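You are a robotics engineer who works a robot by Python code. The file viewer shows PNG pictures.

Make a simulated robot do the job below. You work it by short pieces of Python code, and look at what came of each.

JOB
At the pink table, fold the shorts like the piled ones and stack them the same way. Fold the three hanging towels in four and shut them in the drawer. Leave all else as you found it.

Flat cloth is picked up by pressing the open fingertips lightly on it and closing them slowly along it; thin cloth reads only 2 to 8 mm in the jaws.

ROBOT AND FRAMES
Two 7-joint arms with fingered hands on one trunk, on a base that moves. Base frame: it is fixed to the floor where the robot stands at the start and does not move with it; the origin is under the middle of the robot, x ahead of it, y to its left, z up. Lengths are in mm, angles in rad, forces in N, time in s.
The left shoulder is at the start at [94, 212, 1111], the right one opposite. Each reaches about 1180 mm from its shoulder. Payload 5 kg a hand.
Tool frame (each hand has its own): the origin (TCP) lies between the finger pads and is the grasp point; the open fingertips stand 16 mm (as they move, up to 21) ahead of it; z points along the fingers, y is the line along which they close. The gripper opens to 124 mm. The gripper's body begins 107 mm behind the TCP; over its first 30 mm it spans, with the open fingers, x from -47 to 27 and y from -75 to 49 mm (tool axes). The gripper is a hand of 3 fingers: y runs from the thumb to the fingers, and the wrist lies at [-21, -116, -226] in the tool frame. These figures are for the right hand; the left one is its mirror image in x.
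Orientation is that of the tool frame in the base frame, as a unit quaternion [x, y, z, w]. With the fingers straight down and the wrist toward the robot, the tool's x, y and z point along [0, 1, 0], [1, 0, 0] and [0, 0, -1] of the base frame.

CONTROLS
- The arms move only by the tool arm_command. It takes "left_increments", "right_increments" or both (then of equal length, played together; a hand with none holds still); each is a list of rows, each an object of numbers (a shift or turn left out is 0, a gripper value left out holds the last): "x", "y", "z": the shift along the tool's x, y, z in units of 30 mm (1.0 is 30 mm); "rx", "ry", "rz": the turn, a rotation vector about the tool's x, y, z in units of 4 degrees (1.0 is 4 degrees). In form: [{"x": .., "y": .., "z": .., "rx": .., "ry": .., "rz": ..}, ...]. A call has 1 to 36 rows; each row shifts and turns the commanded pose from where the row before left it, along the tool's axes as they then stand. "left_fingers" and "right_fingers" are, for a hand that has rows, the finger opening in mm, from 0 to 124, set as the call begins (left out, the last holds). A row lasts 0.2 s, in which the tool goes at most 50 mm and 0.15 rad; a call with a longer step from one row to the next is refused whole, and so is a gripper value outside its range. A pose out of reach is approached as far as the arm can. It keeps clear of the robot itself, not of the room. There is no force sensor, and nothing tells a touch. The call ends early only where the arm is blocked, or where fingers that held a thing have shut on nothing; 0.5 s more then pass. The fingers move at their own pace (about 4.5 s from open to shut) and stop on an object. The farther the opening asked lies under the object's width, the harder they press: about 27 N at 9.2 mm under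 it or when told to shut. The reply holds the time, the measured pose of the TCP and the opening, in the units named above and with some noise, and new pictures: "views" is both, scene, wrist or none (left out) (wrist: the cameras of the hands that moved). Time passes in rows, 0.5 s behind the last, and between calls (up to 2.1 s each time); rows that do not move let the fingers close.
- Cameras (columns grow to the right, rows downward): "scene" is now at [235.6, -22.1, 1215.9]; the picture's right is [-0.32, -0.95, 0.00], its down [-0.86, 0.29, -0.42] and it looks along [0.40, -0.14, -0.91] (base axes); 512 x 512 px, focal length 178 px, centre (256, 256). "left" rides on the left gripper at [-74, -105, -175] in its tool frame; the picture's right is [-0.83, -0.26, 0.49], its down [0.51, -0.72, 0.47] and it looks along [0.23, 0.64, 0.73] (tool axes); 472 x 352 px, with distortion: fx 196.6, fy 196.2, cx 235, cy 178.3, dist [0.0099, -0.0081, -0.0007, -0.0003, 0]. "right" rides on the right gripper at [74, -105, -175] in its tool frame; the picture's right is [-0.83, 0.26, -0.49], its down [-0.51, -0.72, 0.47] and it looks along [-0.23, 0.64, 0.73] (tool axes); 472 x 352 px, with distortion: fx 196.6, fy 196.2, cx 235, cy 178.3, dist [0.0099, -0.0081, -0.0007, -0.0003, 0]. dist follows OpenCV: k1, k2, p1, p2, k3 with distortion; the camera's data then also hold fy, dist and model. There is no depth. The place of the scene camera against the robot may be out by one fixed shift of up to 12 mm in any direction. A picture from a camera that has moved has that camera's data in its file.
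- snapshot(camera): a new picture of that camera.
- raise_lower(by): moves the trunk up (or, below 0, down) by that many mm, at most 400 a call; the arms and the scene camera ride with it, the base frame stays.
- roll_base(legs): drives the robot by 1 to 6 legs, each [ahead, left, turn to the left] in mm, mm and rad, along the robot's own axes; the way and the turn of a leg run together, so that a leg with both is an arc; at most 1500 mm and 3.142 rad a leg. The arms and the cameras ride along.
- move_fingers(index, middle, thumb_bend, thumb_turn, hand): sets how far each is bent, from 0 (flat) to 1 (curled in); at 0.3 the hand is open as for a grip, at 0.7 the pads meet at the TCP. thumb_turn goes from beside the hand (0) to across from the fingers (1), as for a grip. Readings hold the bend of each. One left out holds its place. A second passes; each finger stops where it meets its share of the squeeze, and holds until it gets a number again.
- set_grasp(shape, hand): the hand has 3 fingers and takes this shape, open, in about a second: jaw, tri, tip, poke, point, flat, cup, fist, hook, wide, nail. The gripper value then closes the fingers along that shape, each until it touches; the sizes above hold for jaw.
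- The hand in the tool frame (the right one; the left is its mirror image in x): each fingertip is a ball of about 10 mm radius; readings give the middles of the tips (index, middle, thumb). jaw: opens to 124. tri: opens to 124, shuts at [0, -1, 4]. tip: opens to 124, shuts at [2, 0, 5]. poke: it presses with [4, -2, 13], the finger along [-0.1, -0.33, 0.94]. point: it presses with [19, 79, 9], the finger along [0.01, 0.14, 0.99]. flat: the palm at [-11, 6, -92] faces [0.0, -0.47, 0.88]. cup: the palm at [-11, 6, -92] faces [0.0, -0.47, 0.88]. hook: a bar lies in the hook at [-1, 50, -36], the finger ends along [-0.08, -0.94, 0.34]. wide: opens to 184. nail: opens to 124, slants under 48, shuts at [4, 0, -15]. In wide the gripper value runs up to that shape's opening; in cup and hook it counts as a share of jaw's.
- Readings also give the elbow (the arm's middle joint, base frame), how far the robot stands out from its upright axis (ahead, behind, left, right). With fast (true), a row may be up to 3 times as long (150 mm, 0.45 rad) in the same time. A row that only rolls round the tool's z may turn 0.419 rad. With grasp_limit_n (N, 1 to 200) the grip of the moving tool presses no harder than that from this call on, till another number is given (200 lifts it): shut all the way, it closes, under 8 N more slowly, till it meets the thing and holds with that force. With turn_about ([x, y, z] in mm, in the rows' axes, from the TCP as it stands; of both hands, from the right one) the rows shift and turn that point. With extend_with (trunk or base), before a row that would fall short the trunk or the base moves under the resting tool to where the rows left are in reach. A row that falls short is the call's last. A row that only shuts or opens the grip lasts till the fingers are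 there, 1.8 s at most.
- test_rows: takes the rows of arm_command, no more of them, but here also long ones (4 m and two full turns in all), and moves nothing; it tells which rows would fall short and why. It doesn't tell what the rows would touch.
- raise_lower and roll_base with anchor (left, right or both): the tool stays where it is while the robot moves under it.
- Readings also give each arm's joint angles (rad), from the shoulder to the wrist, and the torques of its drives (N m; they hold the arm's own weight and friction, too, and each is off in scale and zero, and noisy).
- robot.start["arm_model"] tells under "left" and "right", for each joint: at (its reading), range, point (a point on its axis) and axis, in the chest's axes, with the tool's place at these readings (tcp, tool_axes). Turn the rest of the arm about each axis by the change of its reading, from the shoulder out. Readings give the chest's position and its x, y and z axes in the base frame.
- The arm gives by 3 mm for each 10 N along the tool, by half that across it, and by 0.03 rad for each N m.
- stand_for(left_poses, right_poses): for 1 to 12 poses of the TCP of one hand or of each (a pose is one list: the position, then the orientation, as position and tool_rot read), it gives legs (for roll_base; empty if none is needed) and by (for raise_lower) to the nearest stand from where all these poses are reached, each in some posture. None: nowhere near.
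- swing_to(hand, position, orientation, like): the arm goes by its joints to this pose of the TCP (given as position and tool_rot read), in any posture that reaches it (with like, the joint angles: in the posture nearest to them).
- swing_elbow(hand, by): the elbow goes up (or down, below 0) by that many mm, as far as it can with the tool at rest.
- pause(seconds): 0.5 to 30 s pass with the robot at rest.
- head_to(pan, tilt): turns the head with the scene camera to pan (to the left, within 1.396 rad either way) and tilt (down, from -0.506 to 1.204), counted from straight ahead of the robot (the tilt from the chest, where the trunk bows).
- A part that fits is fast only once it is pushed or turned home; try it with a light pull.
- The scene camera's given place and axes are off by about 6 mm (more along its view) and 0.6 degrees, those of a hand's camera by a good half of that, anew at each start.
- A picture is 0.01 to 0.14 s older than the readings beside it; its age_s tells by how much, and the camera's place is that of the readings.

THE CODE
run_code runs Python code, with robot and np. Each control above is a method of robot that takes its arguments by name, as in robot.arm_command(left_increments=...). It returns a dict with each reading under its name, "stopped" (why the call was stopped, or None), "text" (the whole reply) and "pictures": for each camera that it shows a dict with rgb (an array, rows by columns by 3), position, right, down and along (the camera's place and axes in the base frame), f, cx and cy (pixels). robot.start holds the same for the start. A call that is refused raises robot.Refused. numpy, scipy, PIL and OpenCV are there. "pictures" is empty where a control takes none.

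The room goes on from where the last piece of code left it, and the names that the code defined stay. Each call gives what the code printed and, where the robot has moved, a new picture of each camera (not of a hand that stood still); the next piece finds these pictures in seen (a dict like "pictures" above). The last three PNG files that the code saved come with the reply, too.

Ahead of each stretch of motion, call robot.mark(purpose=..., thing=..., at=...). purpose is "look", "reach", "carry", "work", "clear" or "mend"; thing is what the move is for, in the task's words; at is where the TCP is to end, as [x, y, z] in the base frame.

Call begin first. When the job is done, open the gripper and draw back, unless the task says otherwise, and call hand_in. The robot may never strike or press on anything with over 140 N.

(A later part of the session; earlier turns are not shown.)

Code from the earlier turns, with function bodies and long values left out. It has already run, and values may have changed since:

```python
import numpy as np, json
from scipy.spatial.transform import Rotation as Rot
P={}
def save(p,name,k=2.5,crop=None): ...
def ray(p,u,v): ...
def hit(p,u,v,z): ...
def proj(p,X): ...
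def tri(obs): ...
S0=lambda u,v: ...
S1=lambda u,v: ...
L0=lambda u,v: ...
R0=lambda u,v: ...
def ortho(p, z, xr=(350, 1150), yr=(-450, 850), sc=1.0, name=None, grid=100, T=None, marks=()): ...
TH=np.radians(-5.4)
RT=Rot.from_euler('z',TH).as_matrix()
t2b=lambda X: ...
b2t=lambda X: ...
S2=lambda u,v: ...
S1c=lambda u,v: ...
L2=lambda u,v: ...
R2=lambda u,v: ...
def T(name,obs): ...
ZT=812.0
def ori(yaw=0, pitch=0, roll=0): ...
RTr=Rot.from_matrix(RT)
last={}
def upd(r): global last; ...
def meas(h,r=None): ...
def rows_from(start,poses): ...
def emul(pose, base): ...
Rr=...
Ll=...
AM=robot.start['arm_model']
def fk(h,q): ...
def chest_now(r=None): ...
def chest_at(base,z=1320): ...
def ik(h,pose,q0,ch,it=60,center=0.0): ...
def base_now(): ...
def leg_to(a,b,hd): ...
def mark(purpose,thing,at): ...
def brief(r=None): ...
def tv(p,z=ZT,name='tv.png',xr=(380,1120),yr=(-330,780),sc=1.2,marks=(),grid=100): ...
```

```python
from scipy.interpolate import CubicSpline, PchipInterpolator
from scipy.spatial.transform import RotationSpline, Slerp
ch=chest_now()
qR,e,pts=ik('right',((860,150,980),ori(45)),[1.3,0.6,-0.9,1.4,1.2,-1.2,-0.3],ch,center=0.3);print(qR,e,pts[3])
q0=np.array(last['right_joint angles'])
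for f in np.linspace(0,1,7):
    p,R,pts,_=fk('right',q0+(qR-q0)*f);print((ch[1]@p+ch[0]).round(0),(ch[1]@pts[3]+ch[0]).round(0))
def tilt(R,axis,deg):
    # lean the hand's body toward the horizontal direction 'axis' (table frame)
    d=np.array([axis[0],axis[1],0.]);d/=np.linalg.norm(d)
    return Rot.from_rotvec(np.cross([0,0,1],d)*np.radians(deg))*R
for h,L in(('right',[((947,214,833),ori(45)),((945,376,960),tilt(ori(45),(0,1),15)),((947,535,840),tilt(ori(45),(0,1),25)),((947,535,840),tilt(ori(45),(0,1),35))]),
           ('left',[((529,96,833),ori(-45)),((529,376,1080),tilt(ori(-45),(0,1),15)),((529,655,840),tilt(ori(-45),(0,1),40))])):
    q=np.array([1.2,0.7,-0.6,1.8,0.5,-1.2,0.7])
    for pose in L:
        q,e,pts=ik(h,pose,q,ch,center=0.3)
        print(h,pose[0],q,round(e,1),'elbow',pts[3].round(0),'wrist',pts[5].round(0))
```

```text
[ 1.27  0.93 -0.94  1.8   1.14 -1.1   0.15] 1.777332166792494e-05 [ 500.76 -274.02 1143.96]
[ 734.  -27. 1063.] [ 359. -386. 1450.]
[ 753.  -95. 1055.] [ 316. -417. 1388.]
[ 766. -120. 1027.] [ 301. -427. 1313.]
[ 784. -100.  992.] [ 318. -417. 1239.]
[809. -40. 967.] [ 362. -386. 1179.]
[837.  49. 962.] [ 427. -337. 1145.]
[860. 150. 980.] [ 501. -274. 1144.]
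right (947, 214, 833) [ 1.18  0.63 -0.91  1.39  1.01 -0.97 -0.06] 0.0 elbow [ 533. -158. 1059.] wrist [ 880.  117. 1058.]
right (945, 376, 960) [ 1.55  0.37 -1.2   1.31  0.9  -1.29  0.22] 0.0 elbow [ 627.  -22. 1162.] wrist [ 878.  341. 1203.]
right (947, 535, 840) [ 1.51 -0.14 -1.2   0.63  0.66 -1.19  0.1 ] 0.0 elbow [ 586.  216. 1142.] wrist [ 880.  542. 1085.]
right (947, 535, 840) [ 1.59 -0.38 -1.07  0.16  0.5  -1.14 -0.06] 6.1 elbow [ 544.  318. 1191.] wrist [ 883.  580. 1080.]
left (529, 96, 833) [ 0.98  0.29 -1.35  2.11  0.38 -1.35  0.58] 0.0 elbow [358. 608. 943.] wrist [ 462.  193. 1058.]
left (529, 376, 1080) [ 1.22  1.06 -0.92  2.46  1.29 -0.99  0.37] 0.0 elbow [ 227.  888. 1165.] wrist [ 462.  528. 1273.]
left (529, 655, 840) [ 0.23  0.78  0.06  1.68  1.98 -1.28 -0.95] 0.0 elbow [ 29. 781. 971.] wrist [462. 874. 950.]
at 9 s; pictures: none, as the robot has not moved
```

```python
cmd={}
def sync(*hs):
    for h in hs or('left','right'): cmd[h]=meas(h)
def ease(n,a=0.25):
    # trapezoid speed profile, n samples ending at 1
    t=np.linspace(0,1,401);v=np.clip(np.minimum(t,1-t)/a,0.0,1)+0.08;s=np.cumsum(v);s=(s-s[0])/(s[-1]-s[0])
    return np.interp(np.arange(1,n+1)/n,t,s)
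def path(h,wps,n,ts=None,start=None,a=0.25):
    W=[start or cmd[h]]+[(np.asarray(p,float),R) for p,R in wps]
    if ts is None:
        d=[max(np.linalg.norm(W[i+1][0]-W[i][0]),250*(W[i][1].inv()*W[i+1][1]).magnitude(),1e-3) for i in range(len(W)-1)]
        ts=np.r_[0,np.cumsum(d)]/sum(d)
    s=np.clip(ease(n,a),0,1)
    pp=PchipInterpolator(ts,np.array([w[0] for w in W]))(s)
    rv=np.array([(w[1]*W[0][1].inv()).as_rotvec() for w in W])
    rr=PchipInterpolator(ts,rv)(s)
    return [(pp[i],Rot.from_rotvec(rr[i])*W[0][1]) for i in range(n)]
def kwargs(left,right):
    kw={}
    for h,L in(('left',left),('right',right)):
        if L is not None: kw[h+'_increments']=rows_from(cmd[h],L)
    return kw
def test(left=None,right=None):
    kw=kwargs(left,right)
    for k,v in kw.items():
        print(k,len(v),'max step',round(max(30*np.linalg.norm([r['x'],r['y'],r['z']]) for r in v),1),'max turn',round(max(np.radians(4)*np.linalg.norm([r['rx'],r['ry'],r['rz']]) for r in v),3))
    t=robot.test_rows(**kw)['text'];t='\n'.join(l for l in t.split('\n') if 'fingertips' not in l);print(t);return 'short' not in t
def go(left=None,right=None,lf=None,rf=None,quiet=False,**kw):
    kw.update(kwargs(left,right))
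    if lf is not None: kw['left_fingers']=lf
    if rf is not None: kw['right_fingers']=rf
    r=upd(robot.arm_command(**kw))
    for h,L in(('left',left),('right',right)):
        if L is not None:
            cmd[h]=(np.asarray(L[-1][0],float),L[-1][1])
            p,R=meas(h)
            if not quiet: print(h,'at',p.round(1),'err',(p-cmd[h][0]).round(1),'rot err',np.degrees((R*cmd[h][1].inv()).as_rotvec()).round(1),'w',r[h+'_width'],'tips',r[h+'_fingertips'],'tq',r[h+'_joint torques'][:4])
    if r['stopped']:
        print('STOPPED',r['stopped']);sync(*[h for h,L in(('left',left),('right',right)) if L is not None])
        raise RuntimeError('stopped')
    return r
def swing(h,p,R,like=None):
    kw=dict(hand=h,position=[float(x) for x in t2b(p)],orientation=[float(x) for x in (RTr*R).as_quat()])
    if like is not None: kw['like']=[float(x) for x in like]
    upd(robot.swing_to(**kw));sync(h);print('swing',last['stopped'],cmd[h][0])
def tips(h):
    p,R=meas(h);return p+R.apply(last[h+'_fingertips'])
sync()
mark('reach','shorts, right waist corner',(940,207,865))
swing('right',(860,150,980),ori(45),qR)
Rp=path('right',[((925,195,905),ori(45)),((940,207,865),ori(45))],18)
Lp=path('left',[((560,150,930),ori(-40)),((524,91,865),ori(-45))],18)
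if test(Lp,Rp):
    mark('reach','shorts, right hem and waist corners',(524,91,865))
    go(Lp,Rp,lf=56,rf=56)
brief()
```

```text
swing None [860.03 149.7  980.1 ]
left_increments 18 max step 41.3 max turn 0.092
right_increments 18 max step 11.4 max turn 0.001
every row is in reach
left at [524.3  90.3 865.2] err [ 0.3 -0.7  0.2] rot err [-0.   0.1  0.3] w 55.8 tips [[-8.4, 36.5, 5.3], [14.8, 37.6, 5.3], [0.1, -39.1, 2.9]] tq [22.37, -5.26, 10.1, 10.81]
right at [940.1 207.3 864.7] err [ 0.1  0.3 -0.3] rot err [0.  0.1 0.2] w 55.8 tips [[7.9, 36.9, 4.7], [-15.8, 37.2, 5.2], [-0.6, -38.8, 3.5]] tq [40.75, 7.86, 15.32, 7.38]
t 17.8 stopped None base [ 88.17 232.93   0.19] chest [ 116.95  239.87 1320.  ]
left [524.3  90.3 865.2] z [-0. -0. -1.] y [ 0.71 -0.7  -0.  ] w 55.8 q [ 0.95  0.25 -1.28  2.15  0.38 -1.45  0.54] elb [352. 588. 932.]
right [940.1 207.3 864.7] z [-0.  0. -1.] y [ 0.7   0.71 -0.  ] w 55.8 q [ 1.25  0.69 -1.    1.45  1.07 -0.96 -0.  ] elb [ 541. -182. 1090.]
at 18 s; pictures: scene, right, left
```

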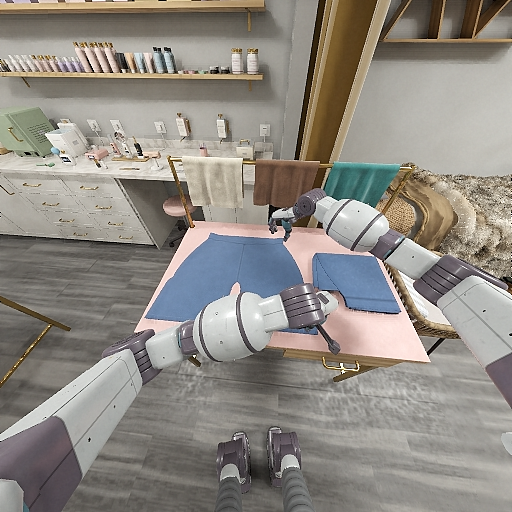

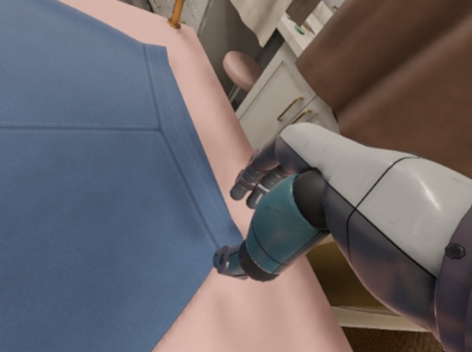

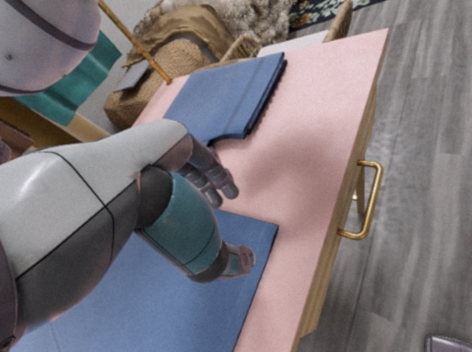

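```python
P['r4']=seen['right'];P['l4']=seen['left']
print(tips('left'),tips('right'))
tv(P['l4'],ZT+2,'a.png',xr=(420,720),yr=(-80,220),sc=3.5,marks=tips('left'),grid=20)
tv(P['r4'],ZT+2,'b.png',xr=(800,1100),yr=(120,420),sc=3.5,marks=tips('right'),grid=20)
save(P['l4'],'c.png',5,(150,20,410,290))
```

```text
[[544.34  58.69 859.89]
 [561.45  74.4  859.85]
 [496.61 117.93 862.33]] [[960.43 239.06 859.98]
 [977.47 222.58 859.44]
 [913.16 179.32 861.23]]
at 18 s; pictures: a.png, b.png, c.png
```

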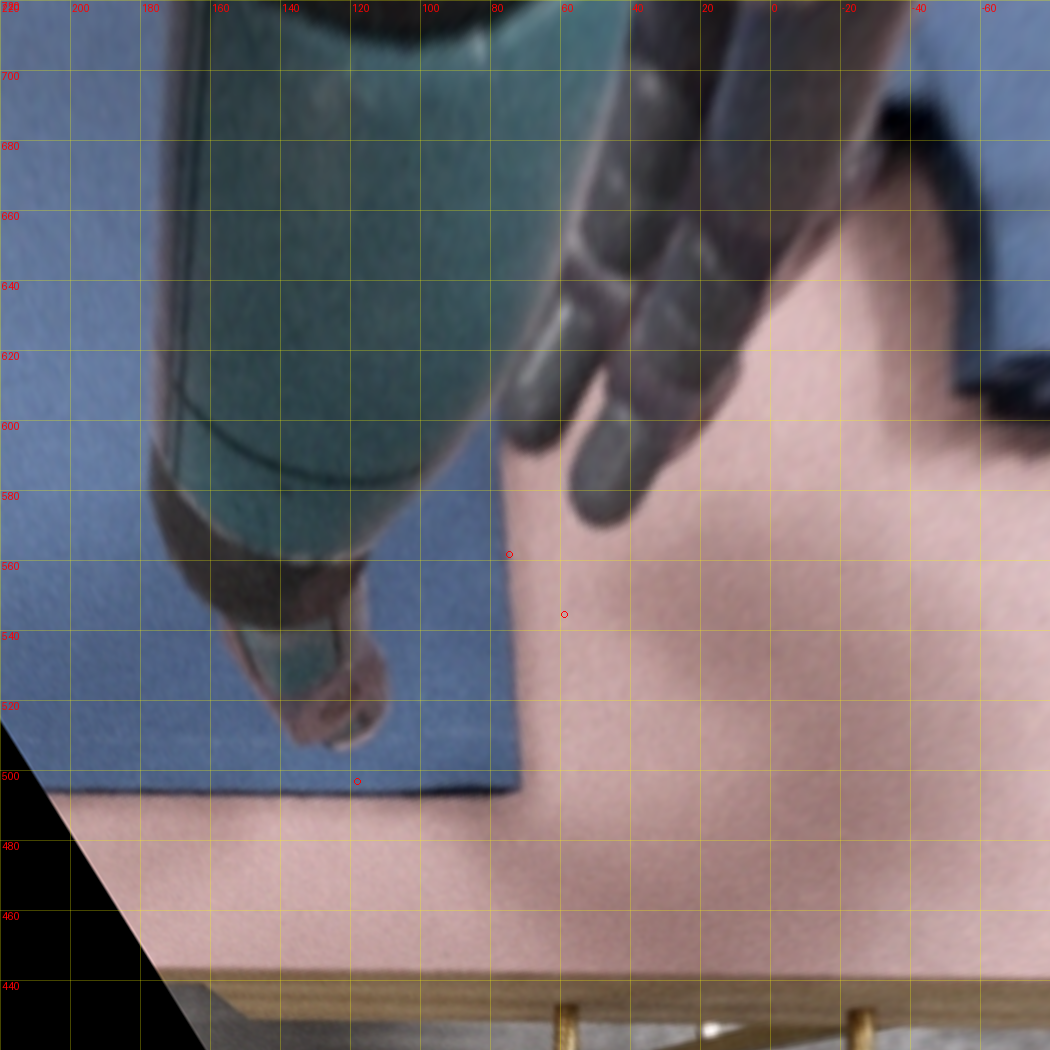

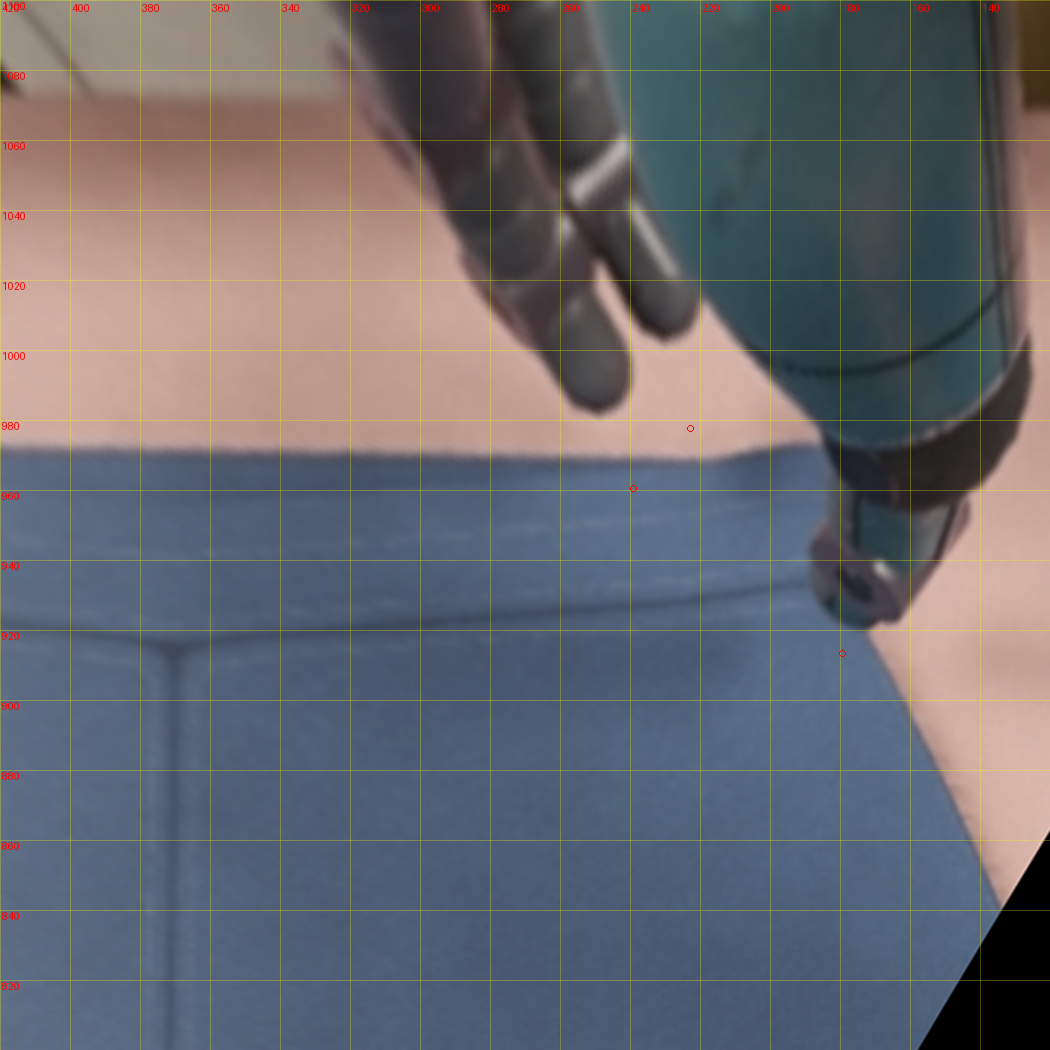

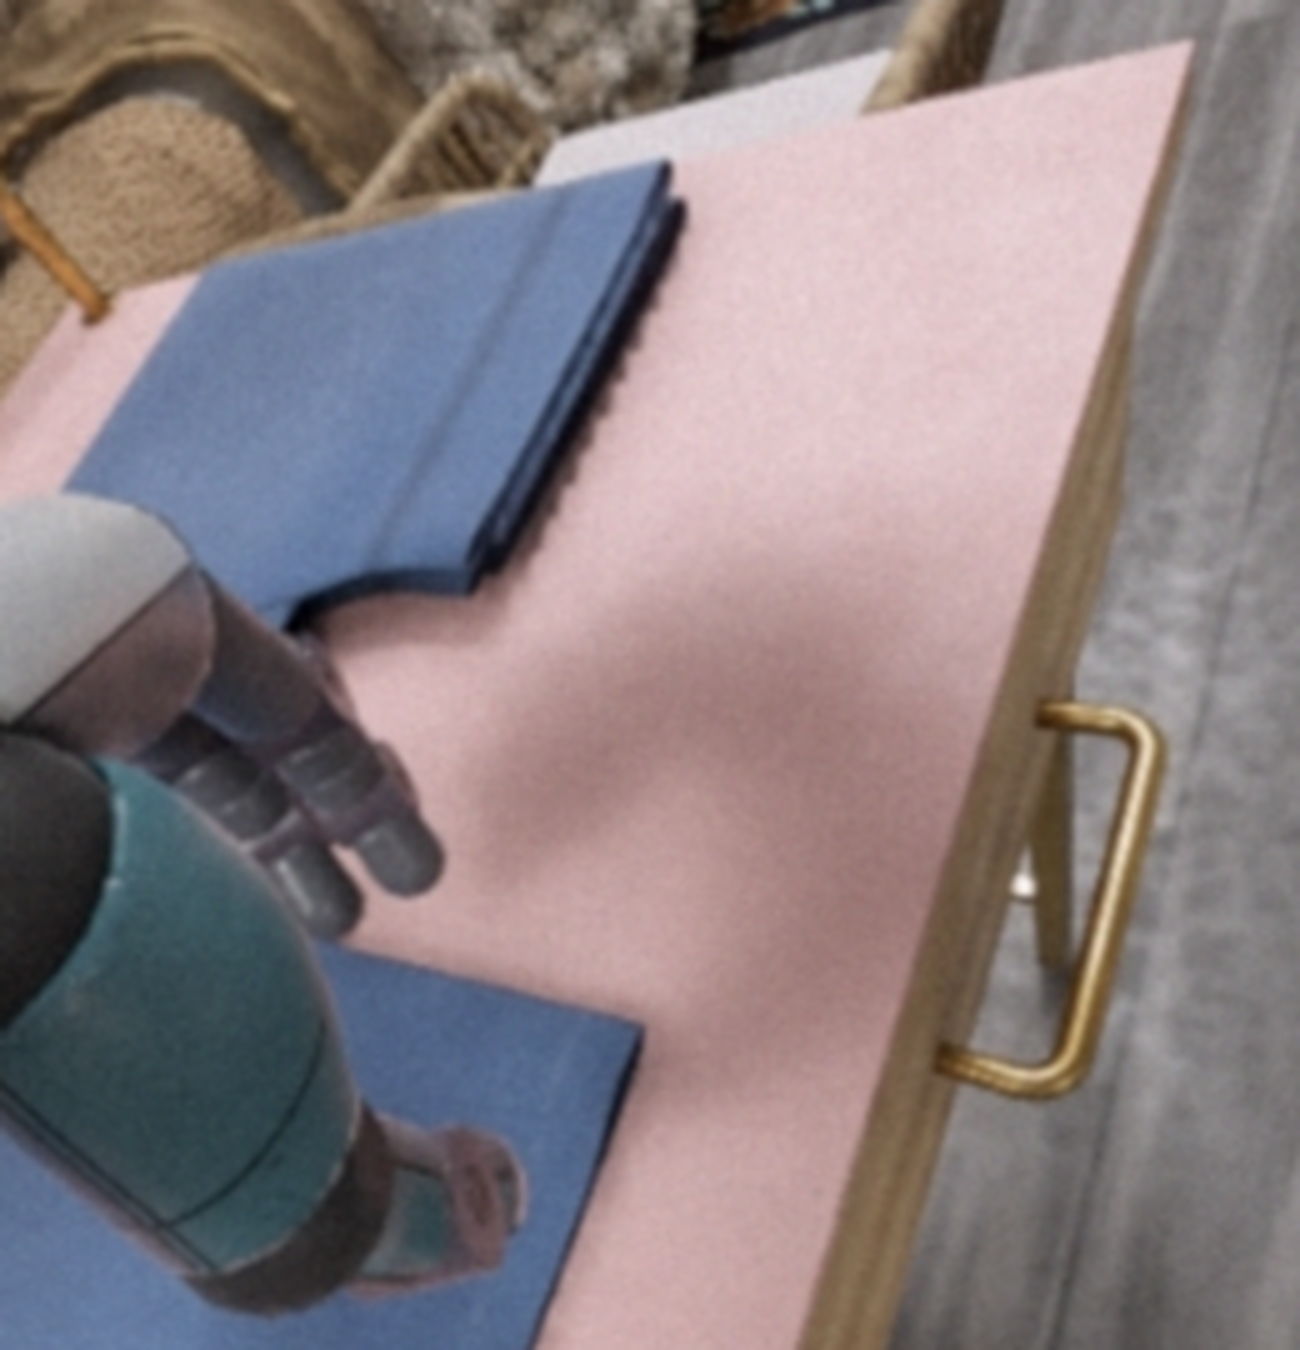

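```python
oL=ori(-45,1.5);oR=ori(45,1.2)
go(path('left',[((527,103,828),oL)],7),path('right',[((934,205,828),oR)],7))
print(last['left_bend'],last['right_bend'])
```

```text
left at [527.8 102.4 828.2] err [ 0.8 -0.6  0.2] rot err [-0.   0.2  0.2] w 55.8 tips [[-8.4, 36.5, 5.3], [14.8, 37.6, 5.3], [0.1, -39.1, 2.9]] tq [20.95, -4.05, 10.9, 12.67]
right at [933.9 205.  827.5] err [-0.1 -0.  -0.5] rot err [-0.2 -0.   0.3] w 55.8 tips [[7.9, 36.9, 4.7], [-15.8, 37.2, 5.2], [-0.6, -38.8, 3.5]] tq [39.95, 8.06, 14.9, 7.26]
[0.52, 0.52, 0.52, 1.0] [0.52, 0.52, 0.53, 1.0]
at 20 s; pictures: scene, right, left
```

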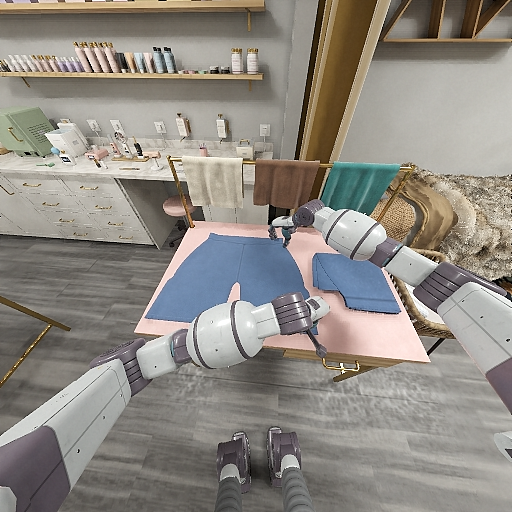

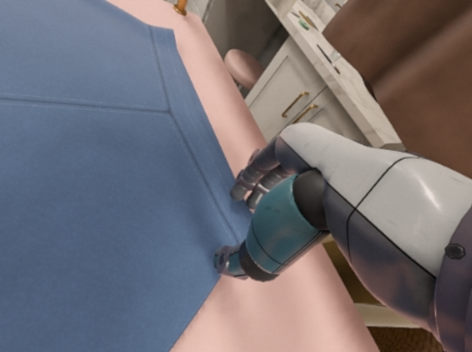

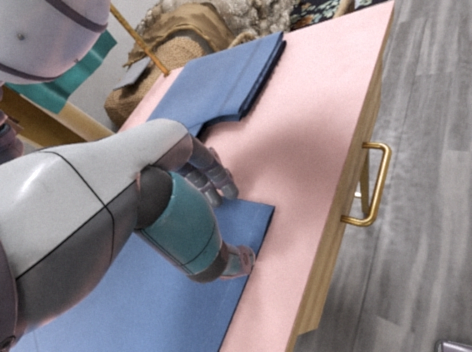

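```python
P['r5']=seen['right'];P['l5']=seen['left']
go(path('left',[((527,103,824),oL)],2),path('right',[((934,205,824),oR)],2))
print(last['left_bend'],last['right_bend'])
```

```text
left at [527.8 102.4 824.6] err [ 0.8 -0.6  0.6] rot err [0.1 0.1 0.2] w 55.8 tips [[-8.4, 36.5, 5.3], [14.8, 37.6, 5.3], [0.1, -39.1, 2.9]] tq [21.06, -4.26, 10.43, 11.85]
right at [934.  205.  823.5] err [-0.   0.  -0.5] rot err [-0.1  0.1  0.3] w 55.8 tips [[7.9, 36.9, 4.7], [-15.8, 37.2, 5.2], [-0.6, -38.8, 3.5]] tq [39.49, 7.8, 15.71, 7.83]
[0.52, 0.52, 0.52, 1.0] [0.52, 0.52, 0.53, 1.0]
at 20 s; pictures: scene, right, left
```

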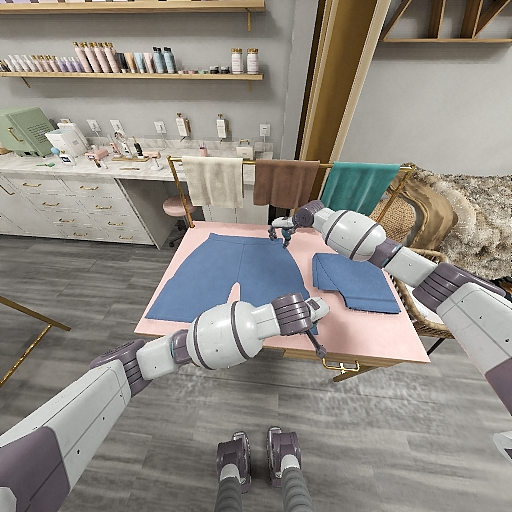

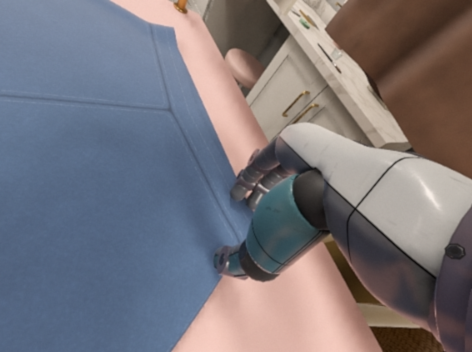

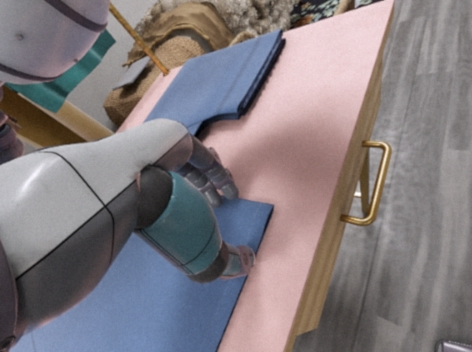

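```python
go(path('left',[((527,103,821.5),oL)],2),path('right',[((934,205,820),oR)],2))
print(last['left_bend'],last['right_bend'])
```

```text
left at [527.7 102.4 822.2] err [ 0.7 -0.6  0.7] rot err [0.1 0.1 0.3] w 55.8 tips [[-8.4, 36.5, 5.3], [14.8, 37.6, 5.3], [0.1, -39.1, 2.9]] tq [20.6, -3.33, 9.36, 10.01]
right at [933.7 205.2 820. ] err [-0.3  0.2  0. ] rot err [-0.1  0.1  0.3] w 55.8 tips [[7.9, 36.9, 4.7], [-15.8, 37.2, 5.2], [-0.6, -38.8, 3.5]] tq [38.99, 7.83, 14.04, 7.26]
[0.52, 0.52, 0.52, 1.0] [0.52, 0.52, 0.53, 1.0]
at 21 s; pictures: scene, right
```

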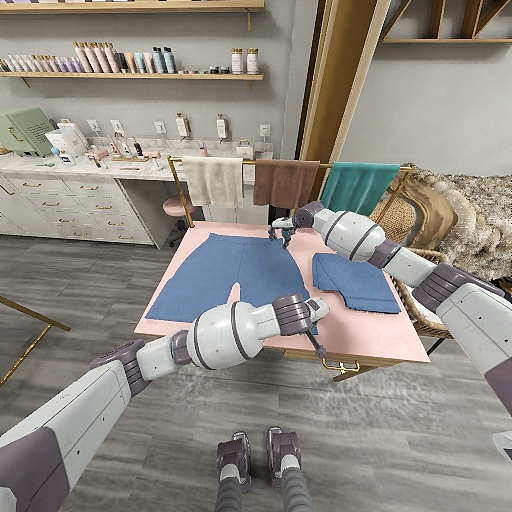

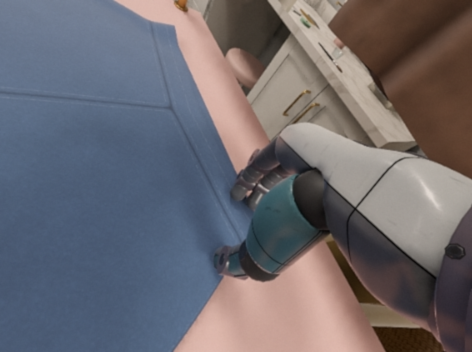

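```python
P['r6']=seen['right'];P['l6']=robot.snapshot(camera='left')['pictures']['left']
def zscan(pa,pb,xr,yr,zs=range(796,826,2)):
    out=[]
    for z in zs:
        A=np.array(ortho(pa,z,xr,yr,2,None,0,T=t2b)).astype(float);B=np.array(ortho(pb,z,xr,yr,2,None,0,T=t2b)).astype(float)
        f=lambda I:(I[...,0]-I[...,2])/(I.sum(2)+30)
        out.append((z,round(float(np.abs(f(A)-f(B)).mean()*1000),1)))
    return out
print(zscan(P['l4'],P['l5'],(470,515),(50,100)))
print(zscan(P['l4'],P['l6'],(470,515),(50,100)))
print(zscan(P['l4'],P['l6'],(425,510),(150,175)))
print(zscan(P['r4'],P['r5'],(950,1000),(330,600)))
print(zscan(P['r4'],P['r6'],(950,1000),(330,600)))
print(zscan(P['r3'],P['r4'],(950,1000),(330,600)))
print(last['left_joint torques'],last['right_joint torques'])
save(P['l6'],'a.png',7,(170,140,310,300));save(P['r6'],'b.png',7,(170,140,310,300))
```

```text
[(796, 8.4), (798, 7.7), (800, 7.3), (802, 6.9), (804, 6.7), (806, 6.7), (808, 6.8), (810, 7.3), (812, 7.9), (814, 8.7), (816, 9.6), (818, 10.5), (820, 11.5), (822, 12.5), (824, 13.6)]
[(796, 8.4), (798, 7.8), (800, 7.5), (802, 7.6), (804, 7.8), (806, 7.9), (808, 8.3), (810, 9.0), (812, 9.9), (814, 10.8), (816, 11.8), (818, 12.9), (820, 14.1), (822, 15.2), (824, 16.4)]
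[(796, 10.3), (798, 10.2), (800, 10.6), (802, 11.1), (804, 11.9), (806, 12.9), (808, 13.9), (810, 15.0), (812, 16.1), (814, 17.3), (816, 18.6), (818, 19.8), (820, 21.0), (822, 22.0), (824, 23.1)]
[(796, 12.1), (798, 11.2), (800, 10.3), (802, 9.4), (804, 9.1), (806, 9.1), (808, 9.3), (810, 9.7), (812, 10.2), (814, 10.8), (816, 11.4), (818, 12.1), (820, 12.9), (822, 13.6), (824, 14.3)]
[(796, 13.2), (798, 12.1), (800, 10.9), (802, 10.3), (804, 10.5), (806, 10.9), (808, 11.5), (810, 12.2), (812, 13.0), (814, 13.8), (816, 14.7), (818, 15.6), (820, 16.4), (822, 17.2), (824, 17.9)]
[(796, 17.8), (798, 17.4), (800, 16.8), (802, 16.2), (804, 15.4), (806, 14.7), (808, 14.0), (810, 13.3), (812, 12.8), (814, 12.5), (816, 12.3), (818, 12.3), (820, 12.4), (822, 12.6), (824, 12.8)]
[20.6, -3.33, 9.36, 10.01, -0.29, 0.98, -0.09] [38.99, 7.83, 14.04, 7.26, 0.37, 1.05, -0.16]
at 21 s; pictures: a.png, b.png
```

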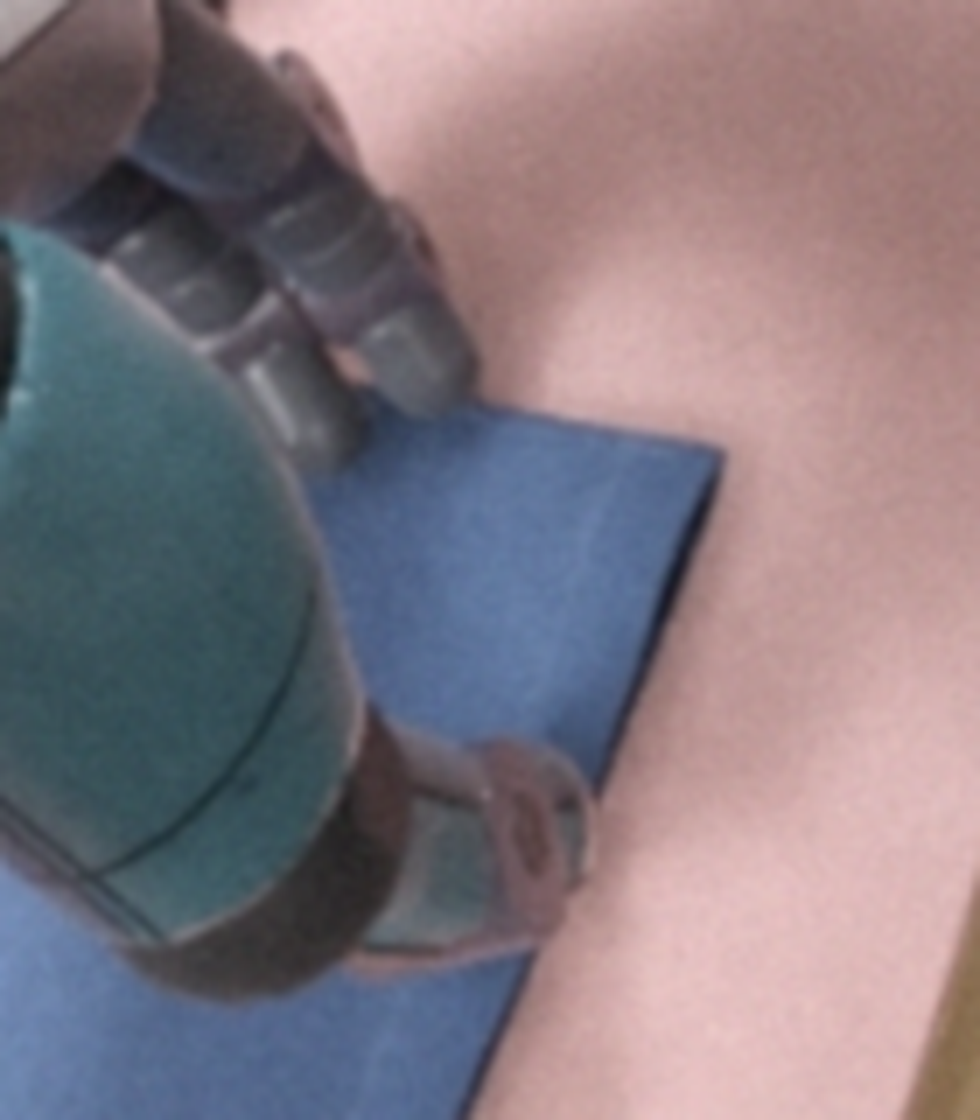

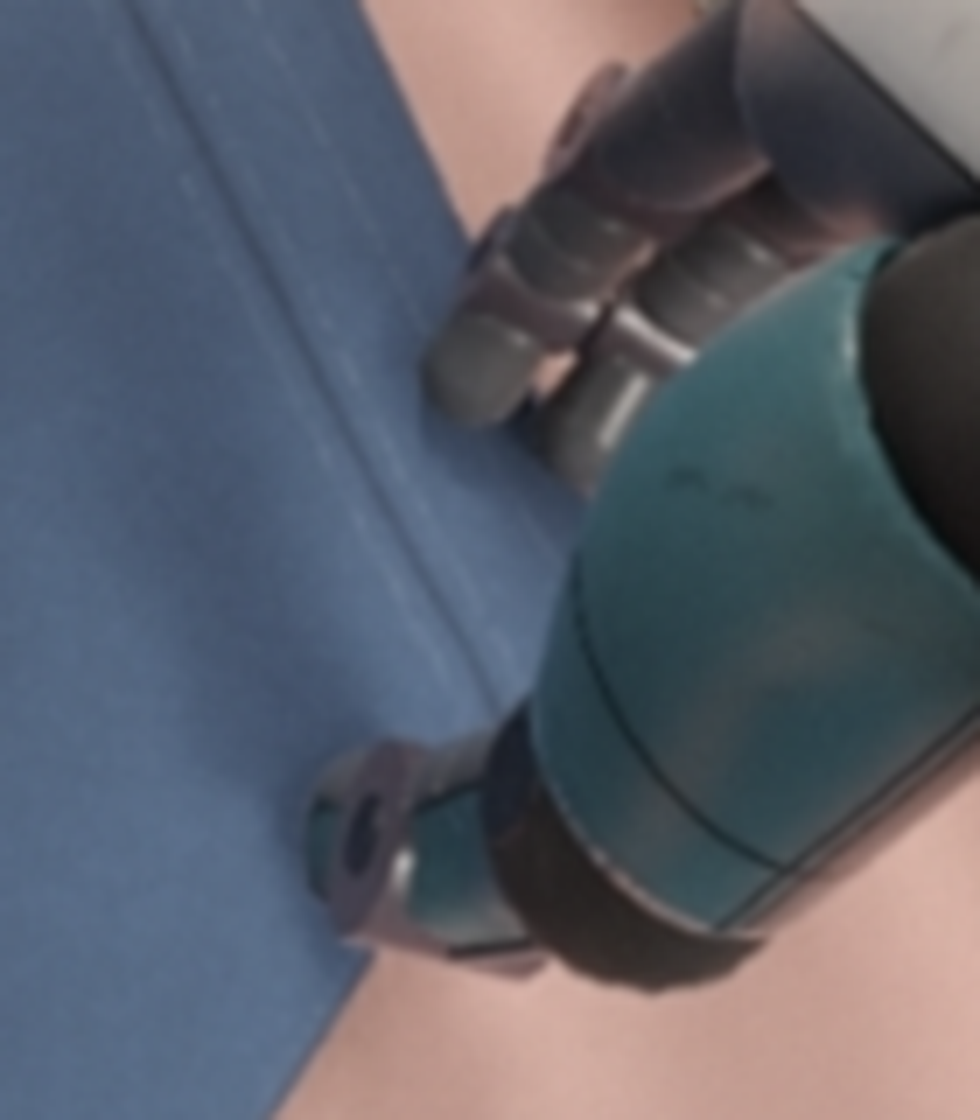

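```python
go(path('left',[((527,103,816),oL)],2),path('right',[((934,205,815),oR)],2))
print(last['left_joint torques'],last['right_joint torques'])
```

```text
left at [527.3 101.8 821.1] err [ 0.3 -1.2  5.1] rot err [0.4 0.4 0.2] w 56.4 tips [[-8.4, 36.5, 5.3], [14.8, 37.6, 5.3], [0.9, -38.9, 3.0]] tq [16.81, -1.28, 6.5, 7.55]
right at [933.5 205.3 816.8] err [-0.5  0.3  1.8] rot err [-0.4  0.1  0.3] w 56.8 tips [[7.9, 36.9, 4.7], [-15.8, 37.2, 5.2], [-0.1, -38.9, 2.5]] tq [36.21, 7.7, 12.32, 6.89]
[16.81, -1.28, 6.5, 7.55, 0.25, 0.14, -0.14] [36.21, 7.7, 12.32, 6.89, 0.32, 0.45, -0.11]
at 22 s; pictures: scene
```

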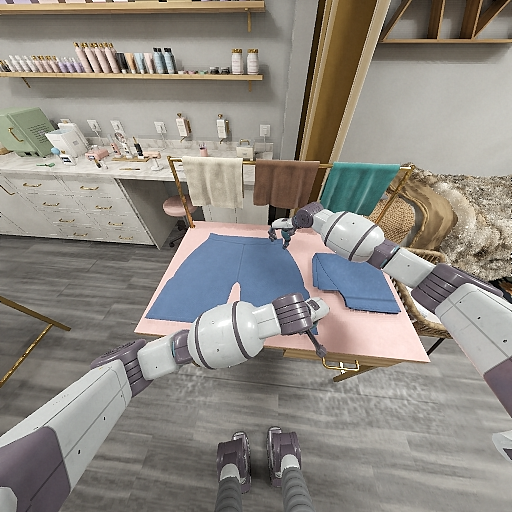

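```python
mark('reach','shorts, right hem and waist corners',(538,114,818))
go(path('left',[((537,113,818),oL)],13,a=0.05),path('right',[((929,221,814),oR)],13,a=0.05),lf=0,rf=0,views='wrist')
P['l7']=last['pictures']['left'];P['r7']=last['pictures']['right']
save(P['l7'],'a.png',5,(130,100,350,320));save(P['r7'],'b.png',5,(120,100,340,320))
```

```text
left at [536.7 111.4 820.5] err [-0.3 -1.6  2.5] rot err [0.  0.1 0.2] w 0.0 tips [[-8.7, -1.7, 3.3], [15.2, -4.8, 1.8], [-0.4, -18.9, 2.6]] tq [21.17, -3.41, 10.32, 10.4]
right at [928.4 220.1 816.1] err [-0.6 -0.9  2.1] rot err [-0.4  0.1  0.3] w 0.0 tips [[8.3, -2.5, 3.0], [-14.9, -0.7, 2.4], [0.8, -22.0, 2.8]] tq [35.87, 6.07, 12.39, 6.84]
at 28 s; pictures: scene, right, left, a.png, b.png
```

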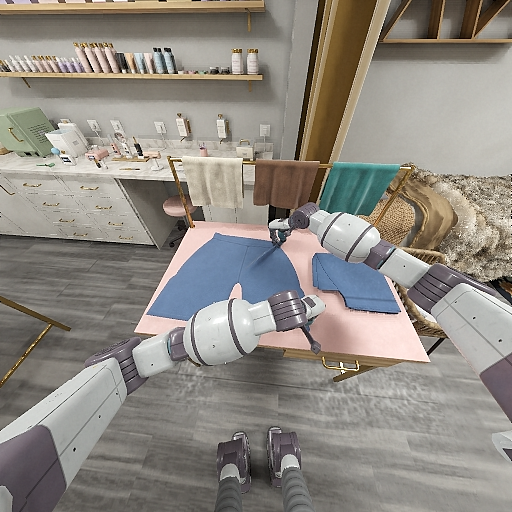

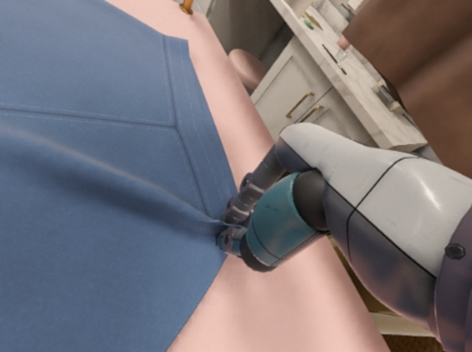

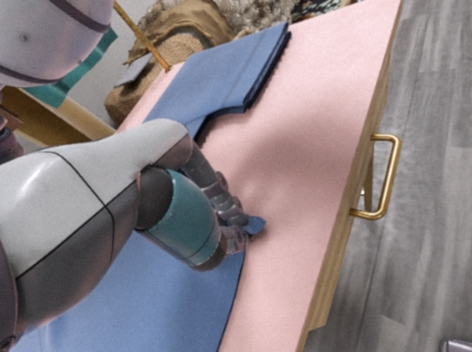

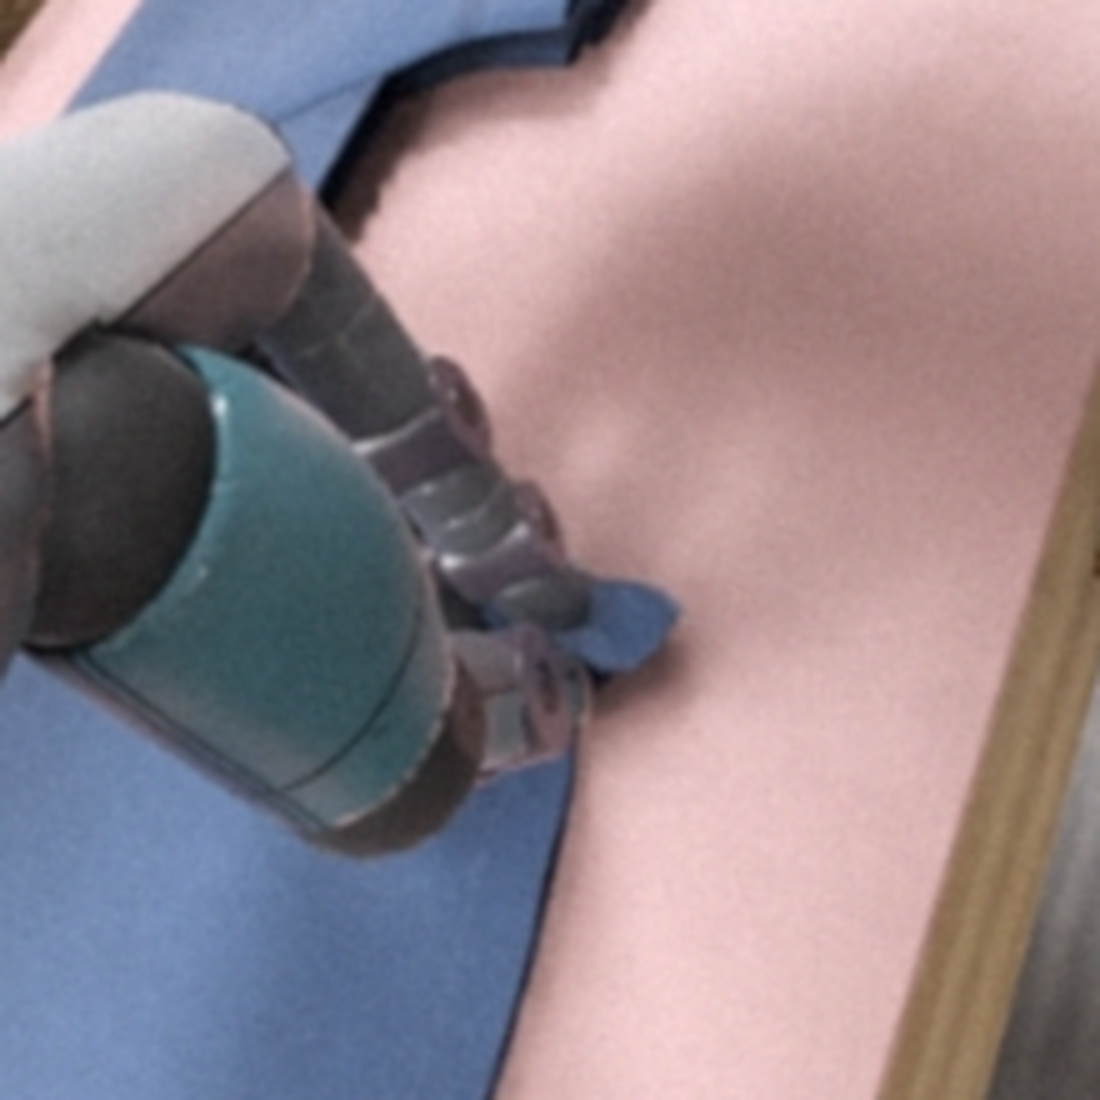

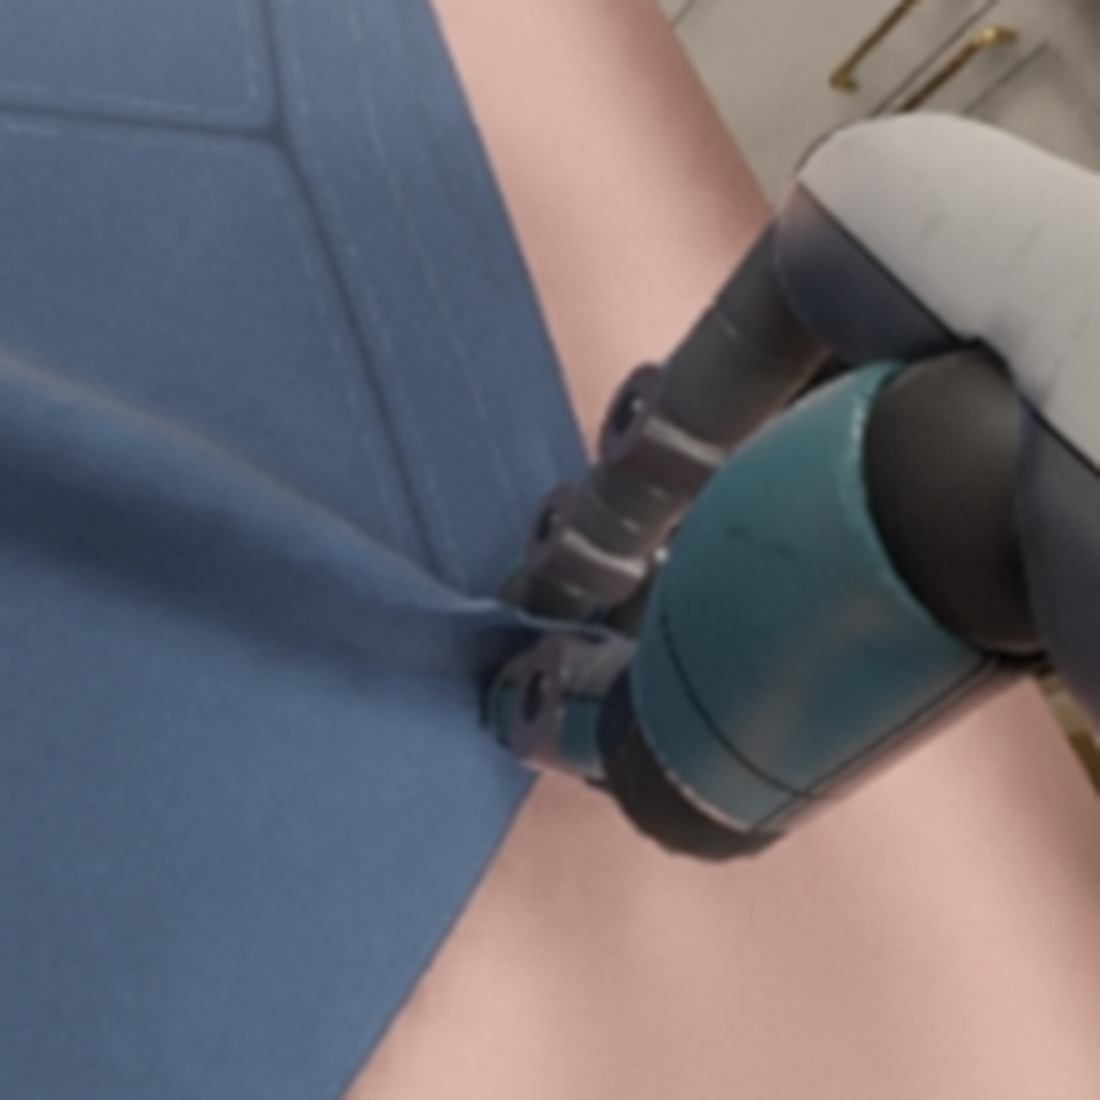

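```python
P['s7']=seen['scene']
tv(P['s7'],ZT,'a.png');tv(P['r7'],805,'b.png');print(tips('left'),tips('right'))
```

```text
[[529.42 106.37 817.16]
 [544.04 125.53 818.57]
 [523.06 124.39 817.42]] [[920.78 224.23 813.03]
 [938.54 209.2  813.75]
 [912.41 205.08 812.96]]
at 28 s; pictures: a.png, b.png
```

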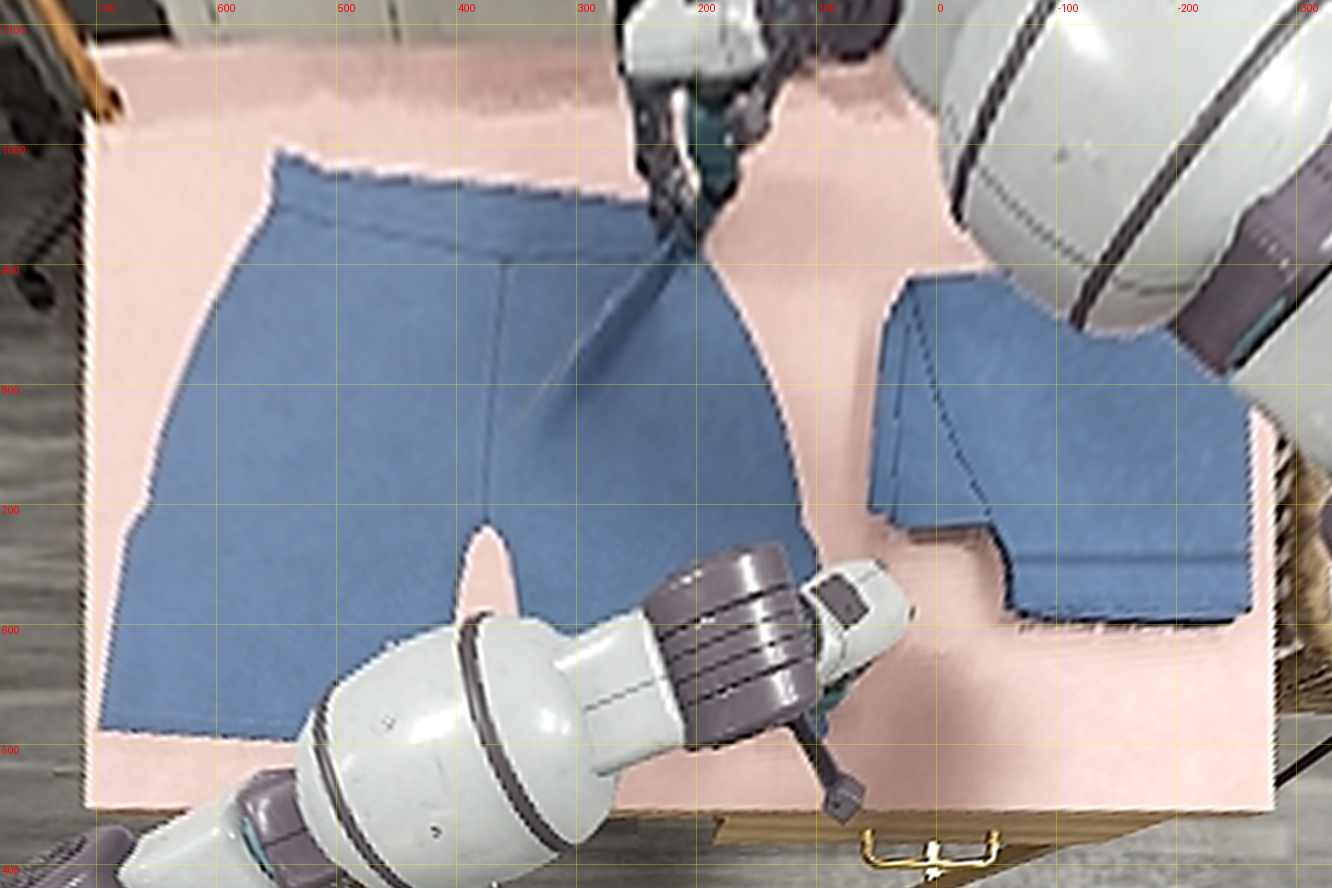

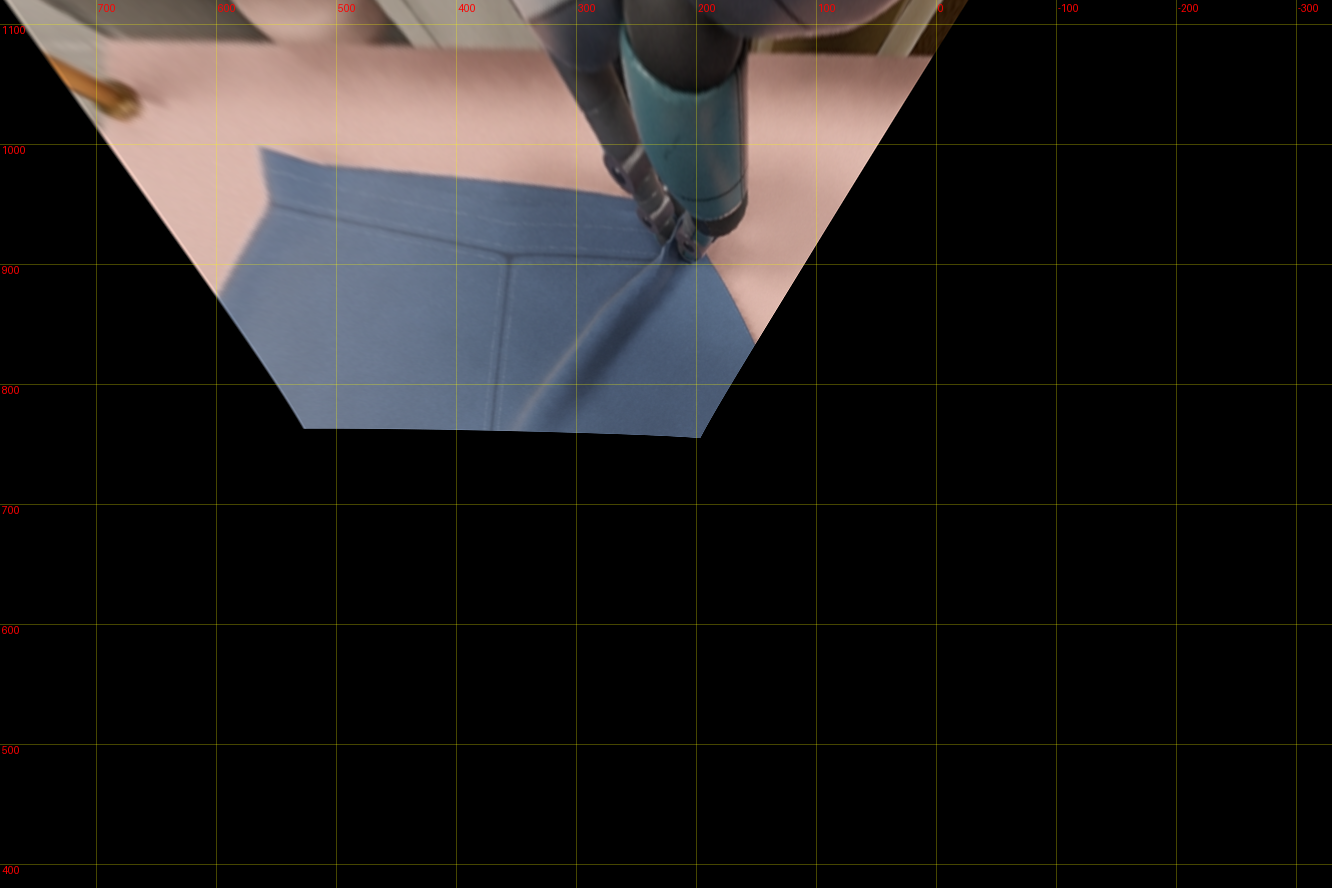

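```python
PO={'left':np.array([3,-11,3.]),'right':np.array([-3,-11,3.])}
def tcp(h,p,R): return (np.asarray(p,float)-R.apply(PO[h]),R)
def pinch(h,pose=None):
    p,R=pose or cmd[h];return p+R.apply(PO[h])
def arc(h,p0,p1,H,R0,R1,s):
    # half-ellipse of the pinch from p0 to p1, s in 0..1
    p0=np.asarray(p0,float);p1=np.asarray(p1,float);out=[];sl=Slerp([0,1],Rot.concatenate([R0,R1]))
    for x in np.clip(s,0,1):
        f=(1-np.cos(np.pi*x))/2;f=0.8*f+0.2*x
        p=p0+(p1-p0)*f+[0,0,H*np.sin(np.pi*x)]
        out.append(tcp(h,p,sl(x)))
    return out
A1={'left':(pinch('left'),(536,645,826),225,oL,tilt(ori(0),(0,1),40)),'right':(pinch('right'),(950,512,822),130,oR,tilt(ori(10),(0,1),25))}
print(A1['left'][0],A1['right'][0])
sfull=ease(34)
test(arc('left',*A1['left'],sfull),arc('right',*A1['right'],sfull))
s1=0.3*ease(12)
mark('work','shorts, fold one leg onto the other',arc('left',*A1['left'],[1])[0][0])
go(arc('left',*A1['left'],s1),arc('right',*A1['right'],s1))
```

```text
[531.4  122.84 814.71] [923.39 211.15 810.77]
left_increments 34 max step 29.7 max turn 0.039
right_increments 34 max step 16.9 max turn 0.029
every row is in reach
left at [ 540.9  231.7 1004.1] err [ 0.6 -1.   0.4] rot err [ 0.  -0.1 -0.3] w 0.0 tips [[-8.7, -1.7, 3.3], [14.7, -3.9, 0.8], [0.8, -17.5, 1.8]] tq [22.25, 4.57, 10.66, 8.37]
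right at [936.  288.4 919.9] err [-0.6  0.5 -0.8] rot err [-0.1  0.3  0.4] w 0.0 tips [[8.3, -2.5, 3.0], [-14.9, -0.7, 2.4], [0.4, -21.2, 2.9]] tq [43.53, 2.16, 15.56, 6.97]
at 31 s; pictures: scene, right, left
```

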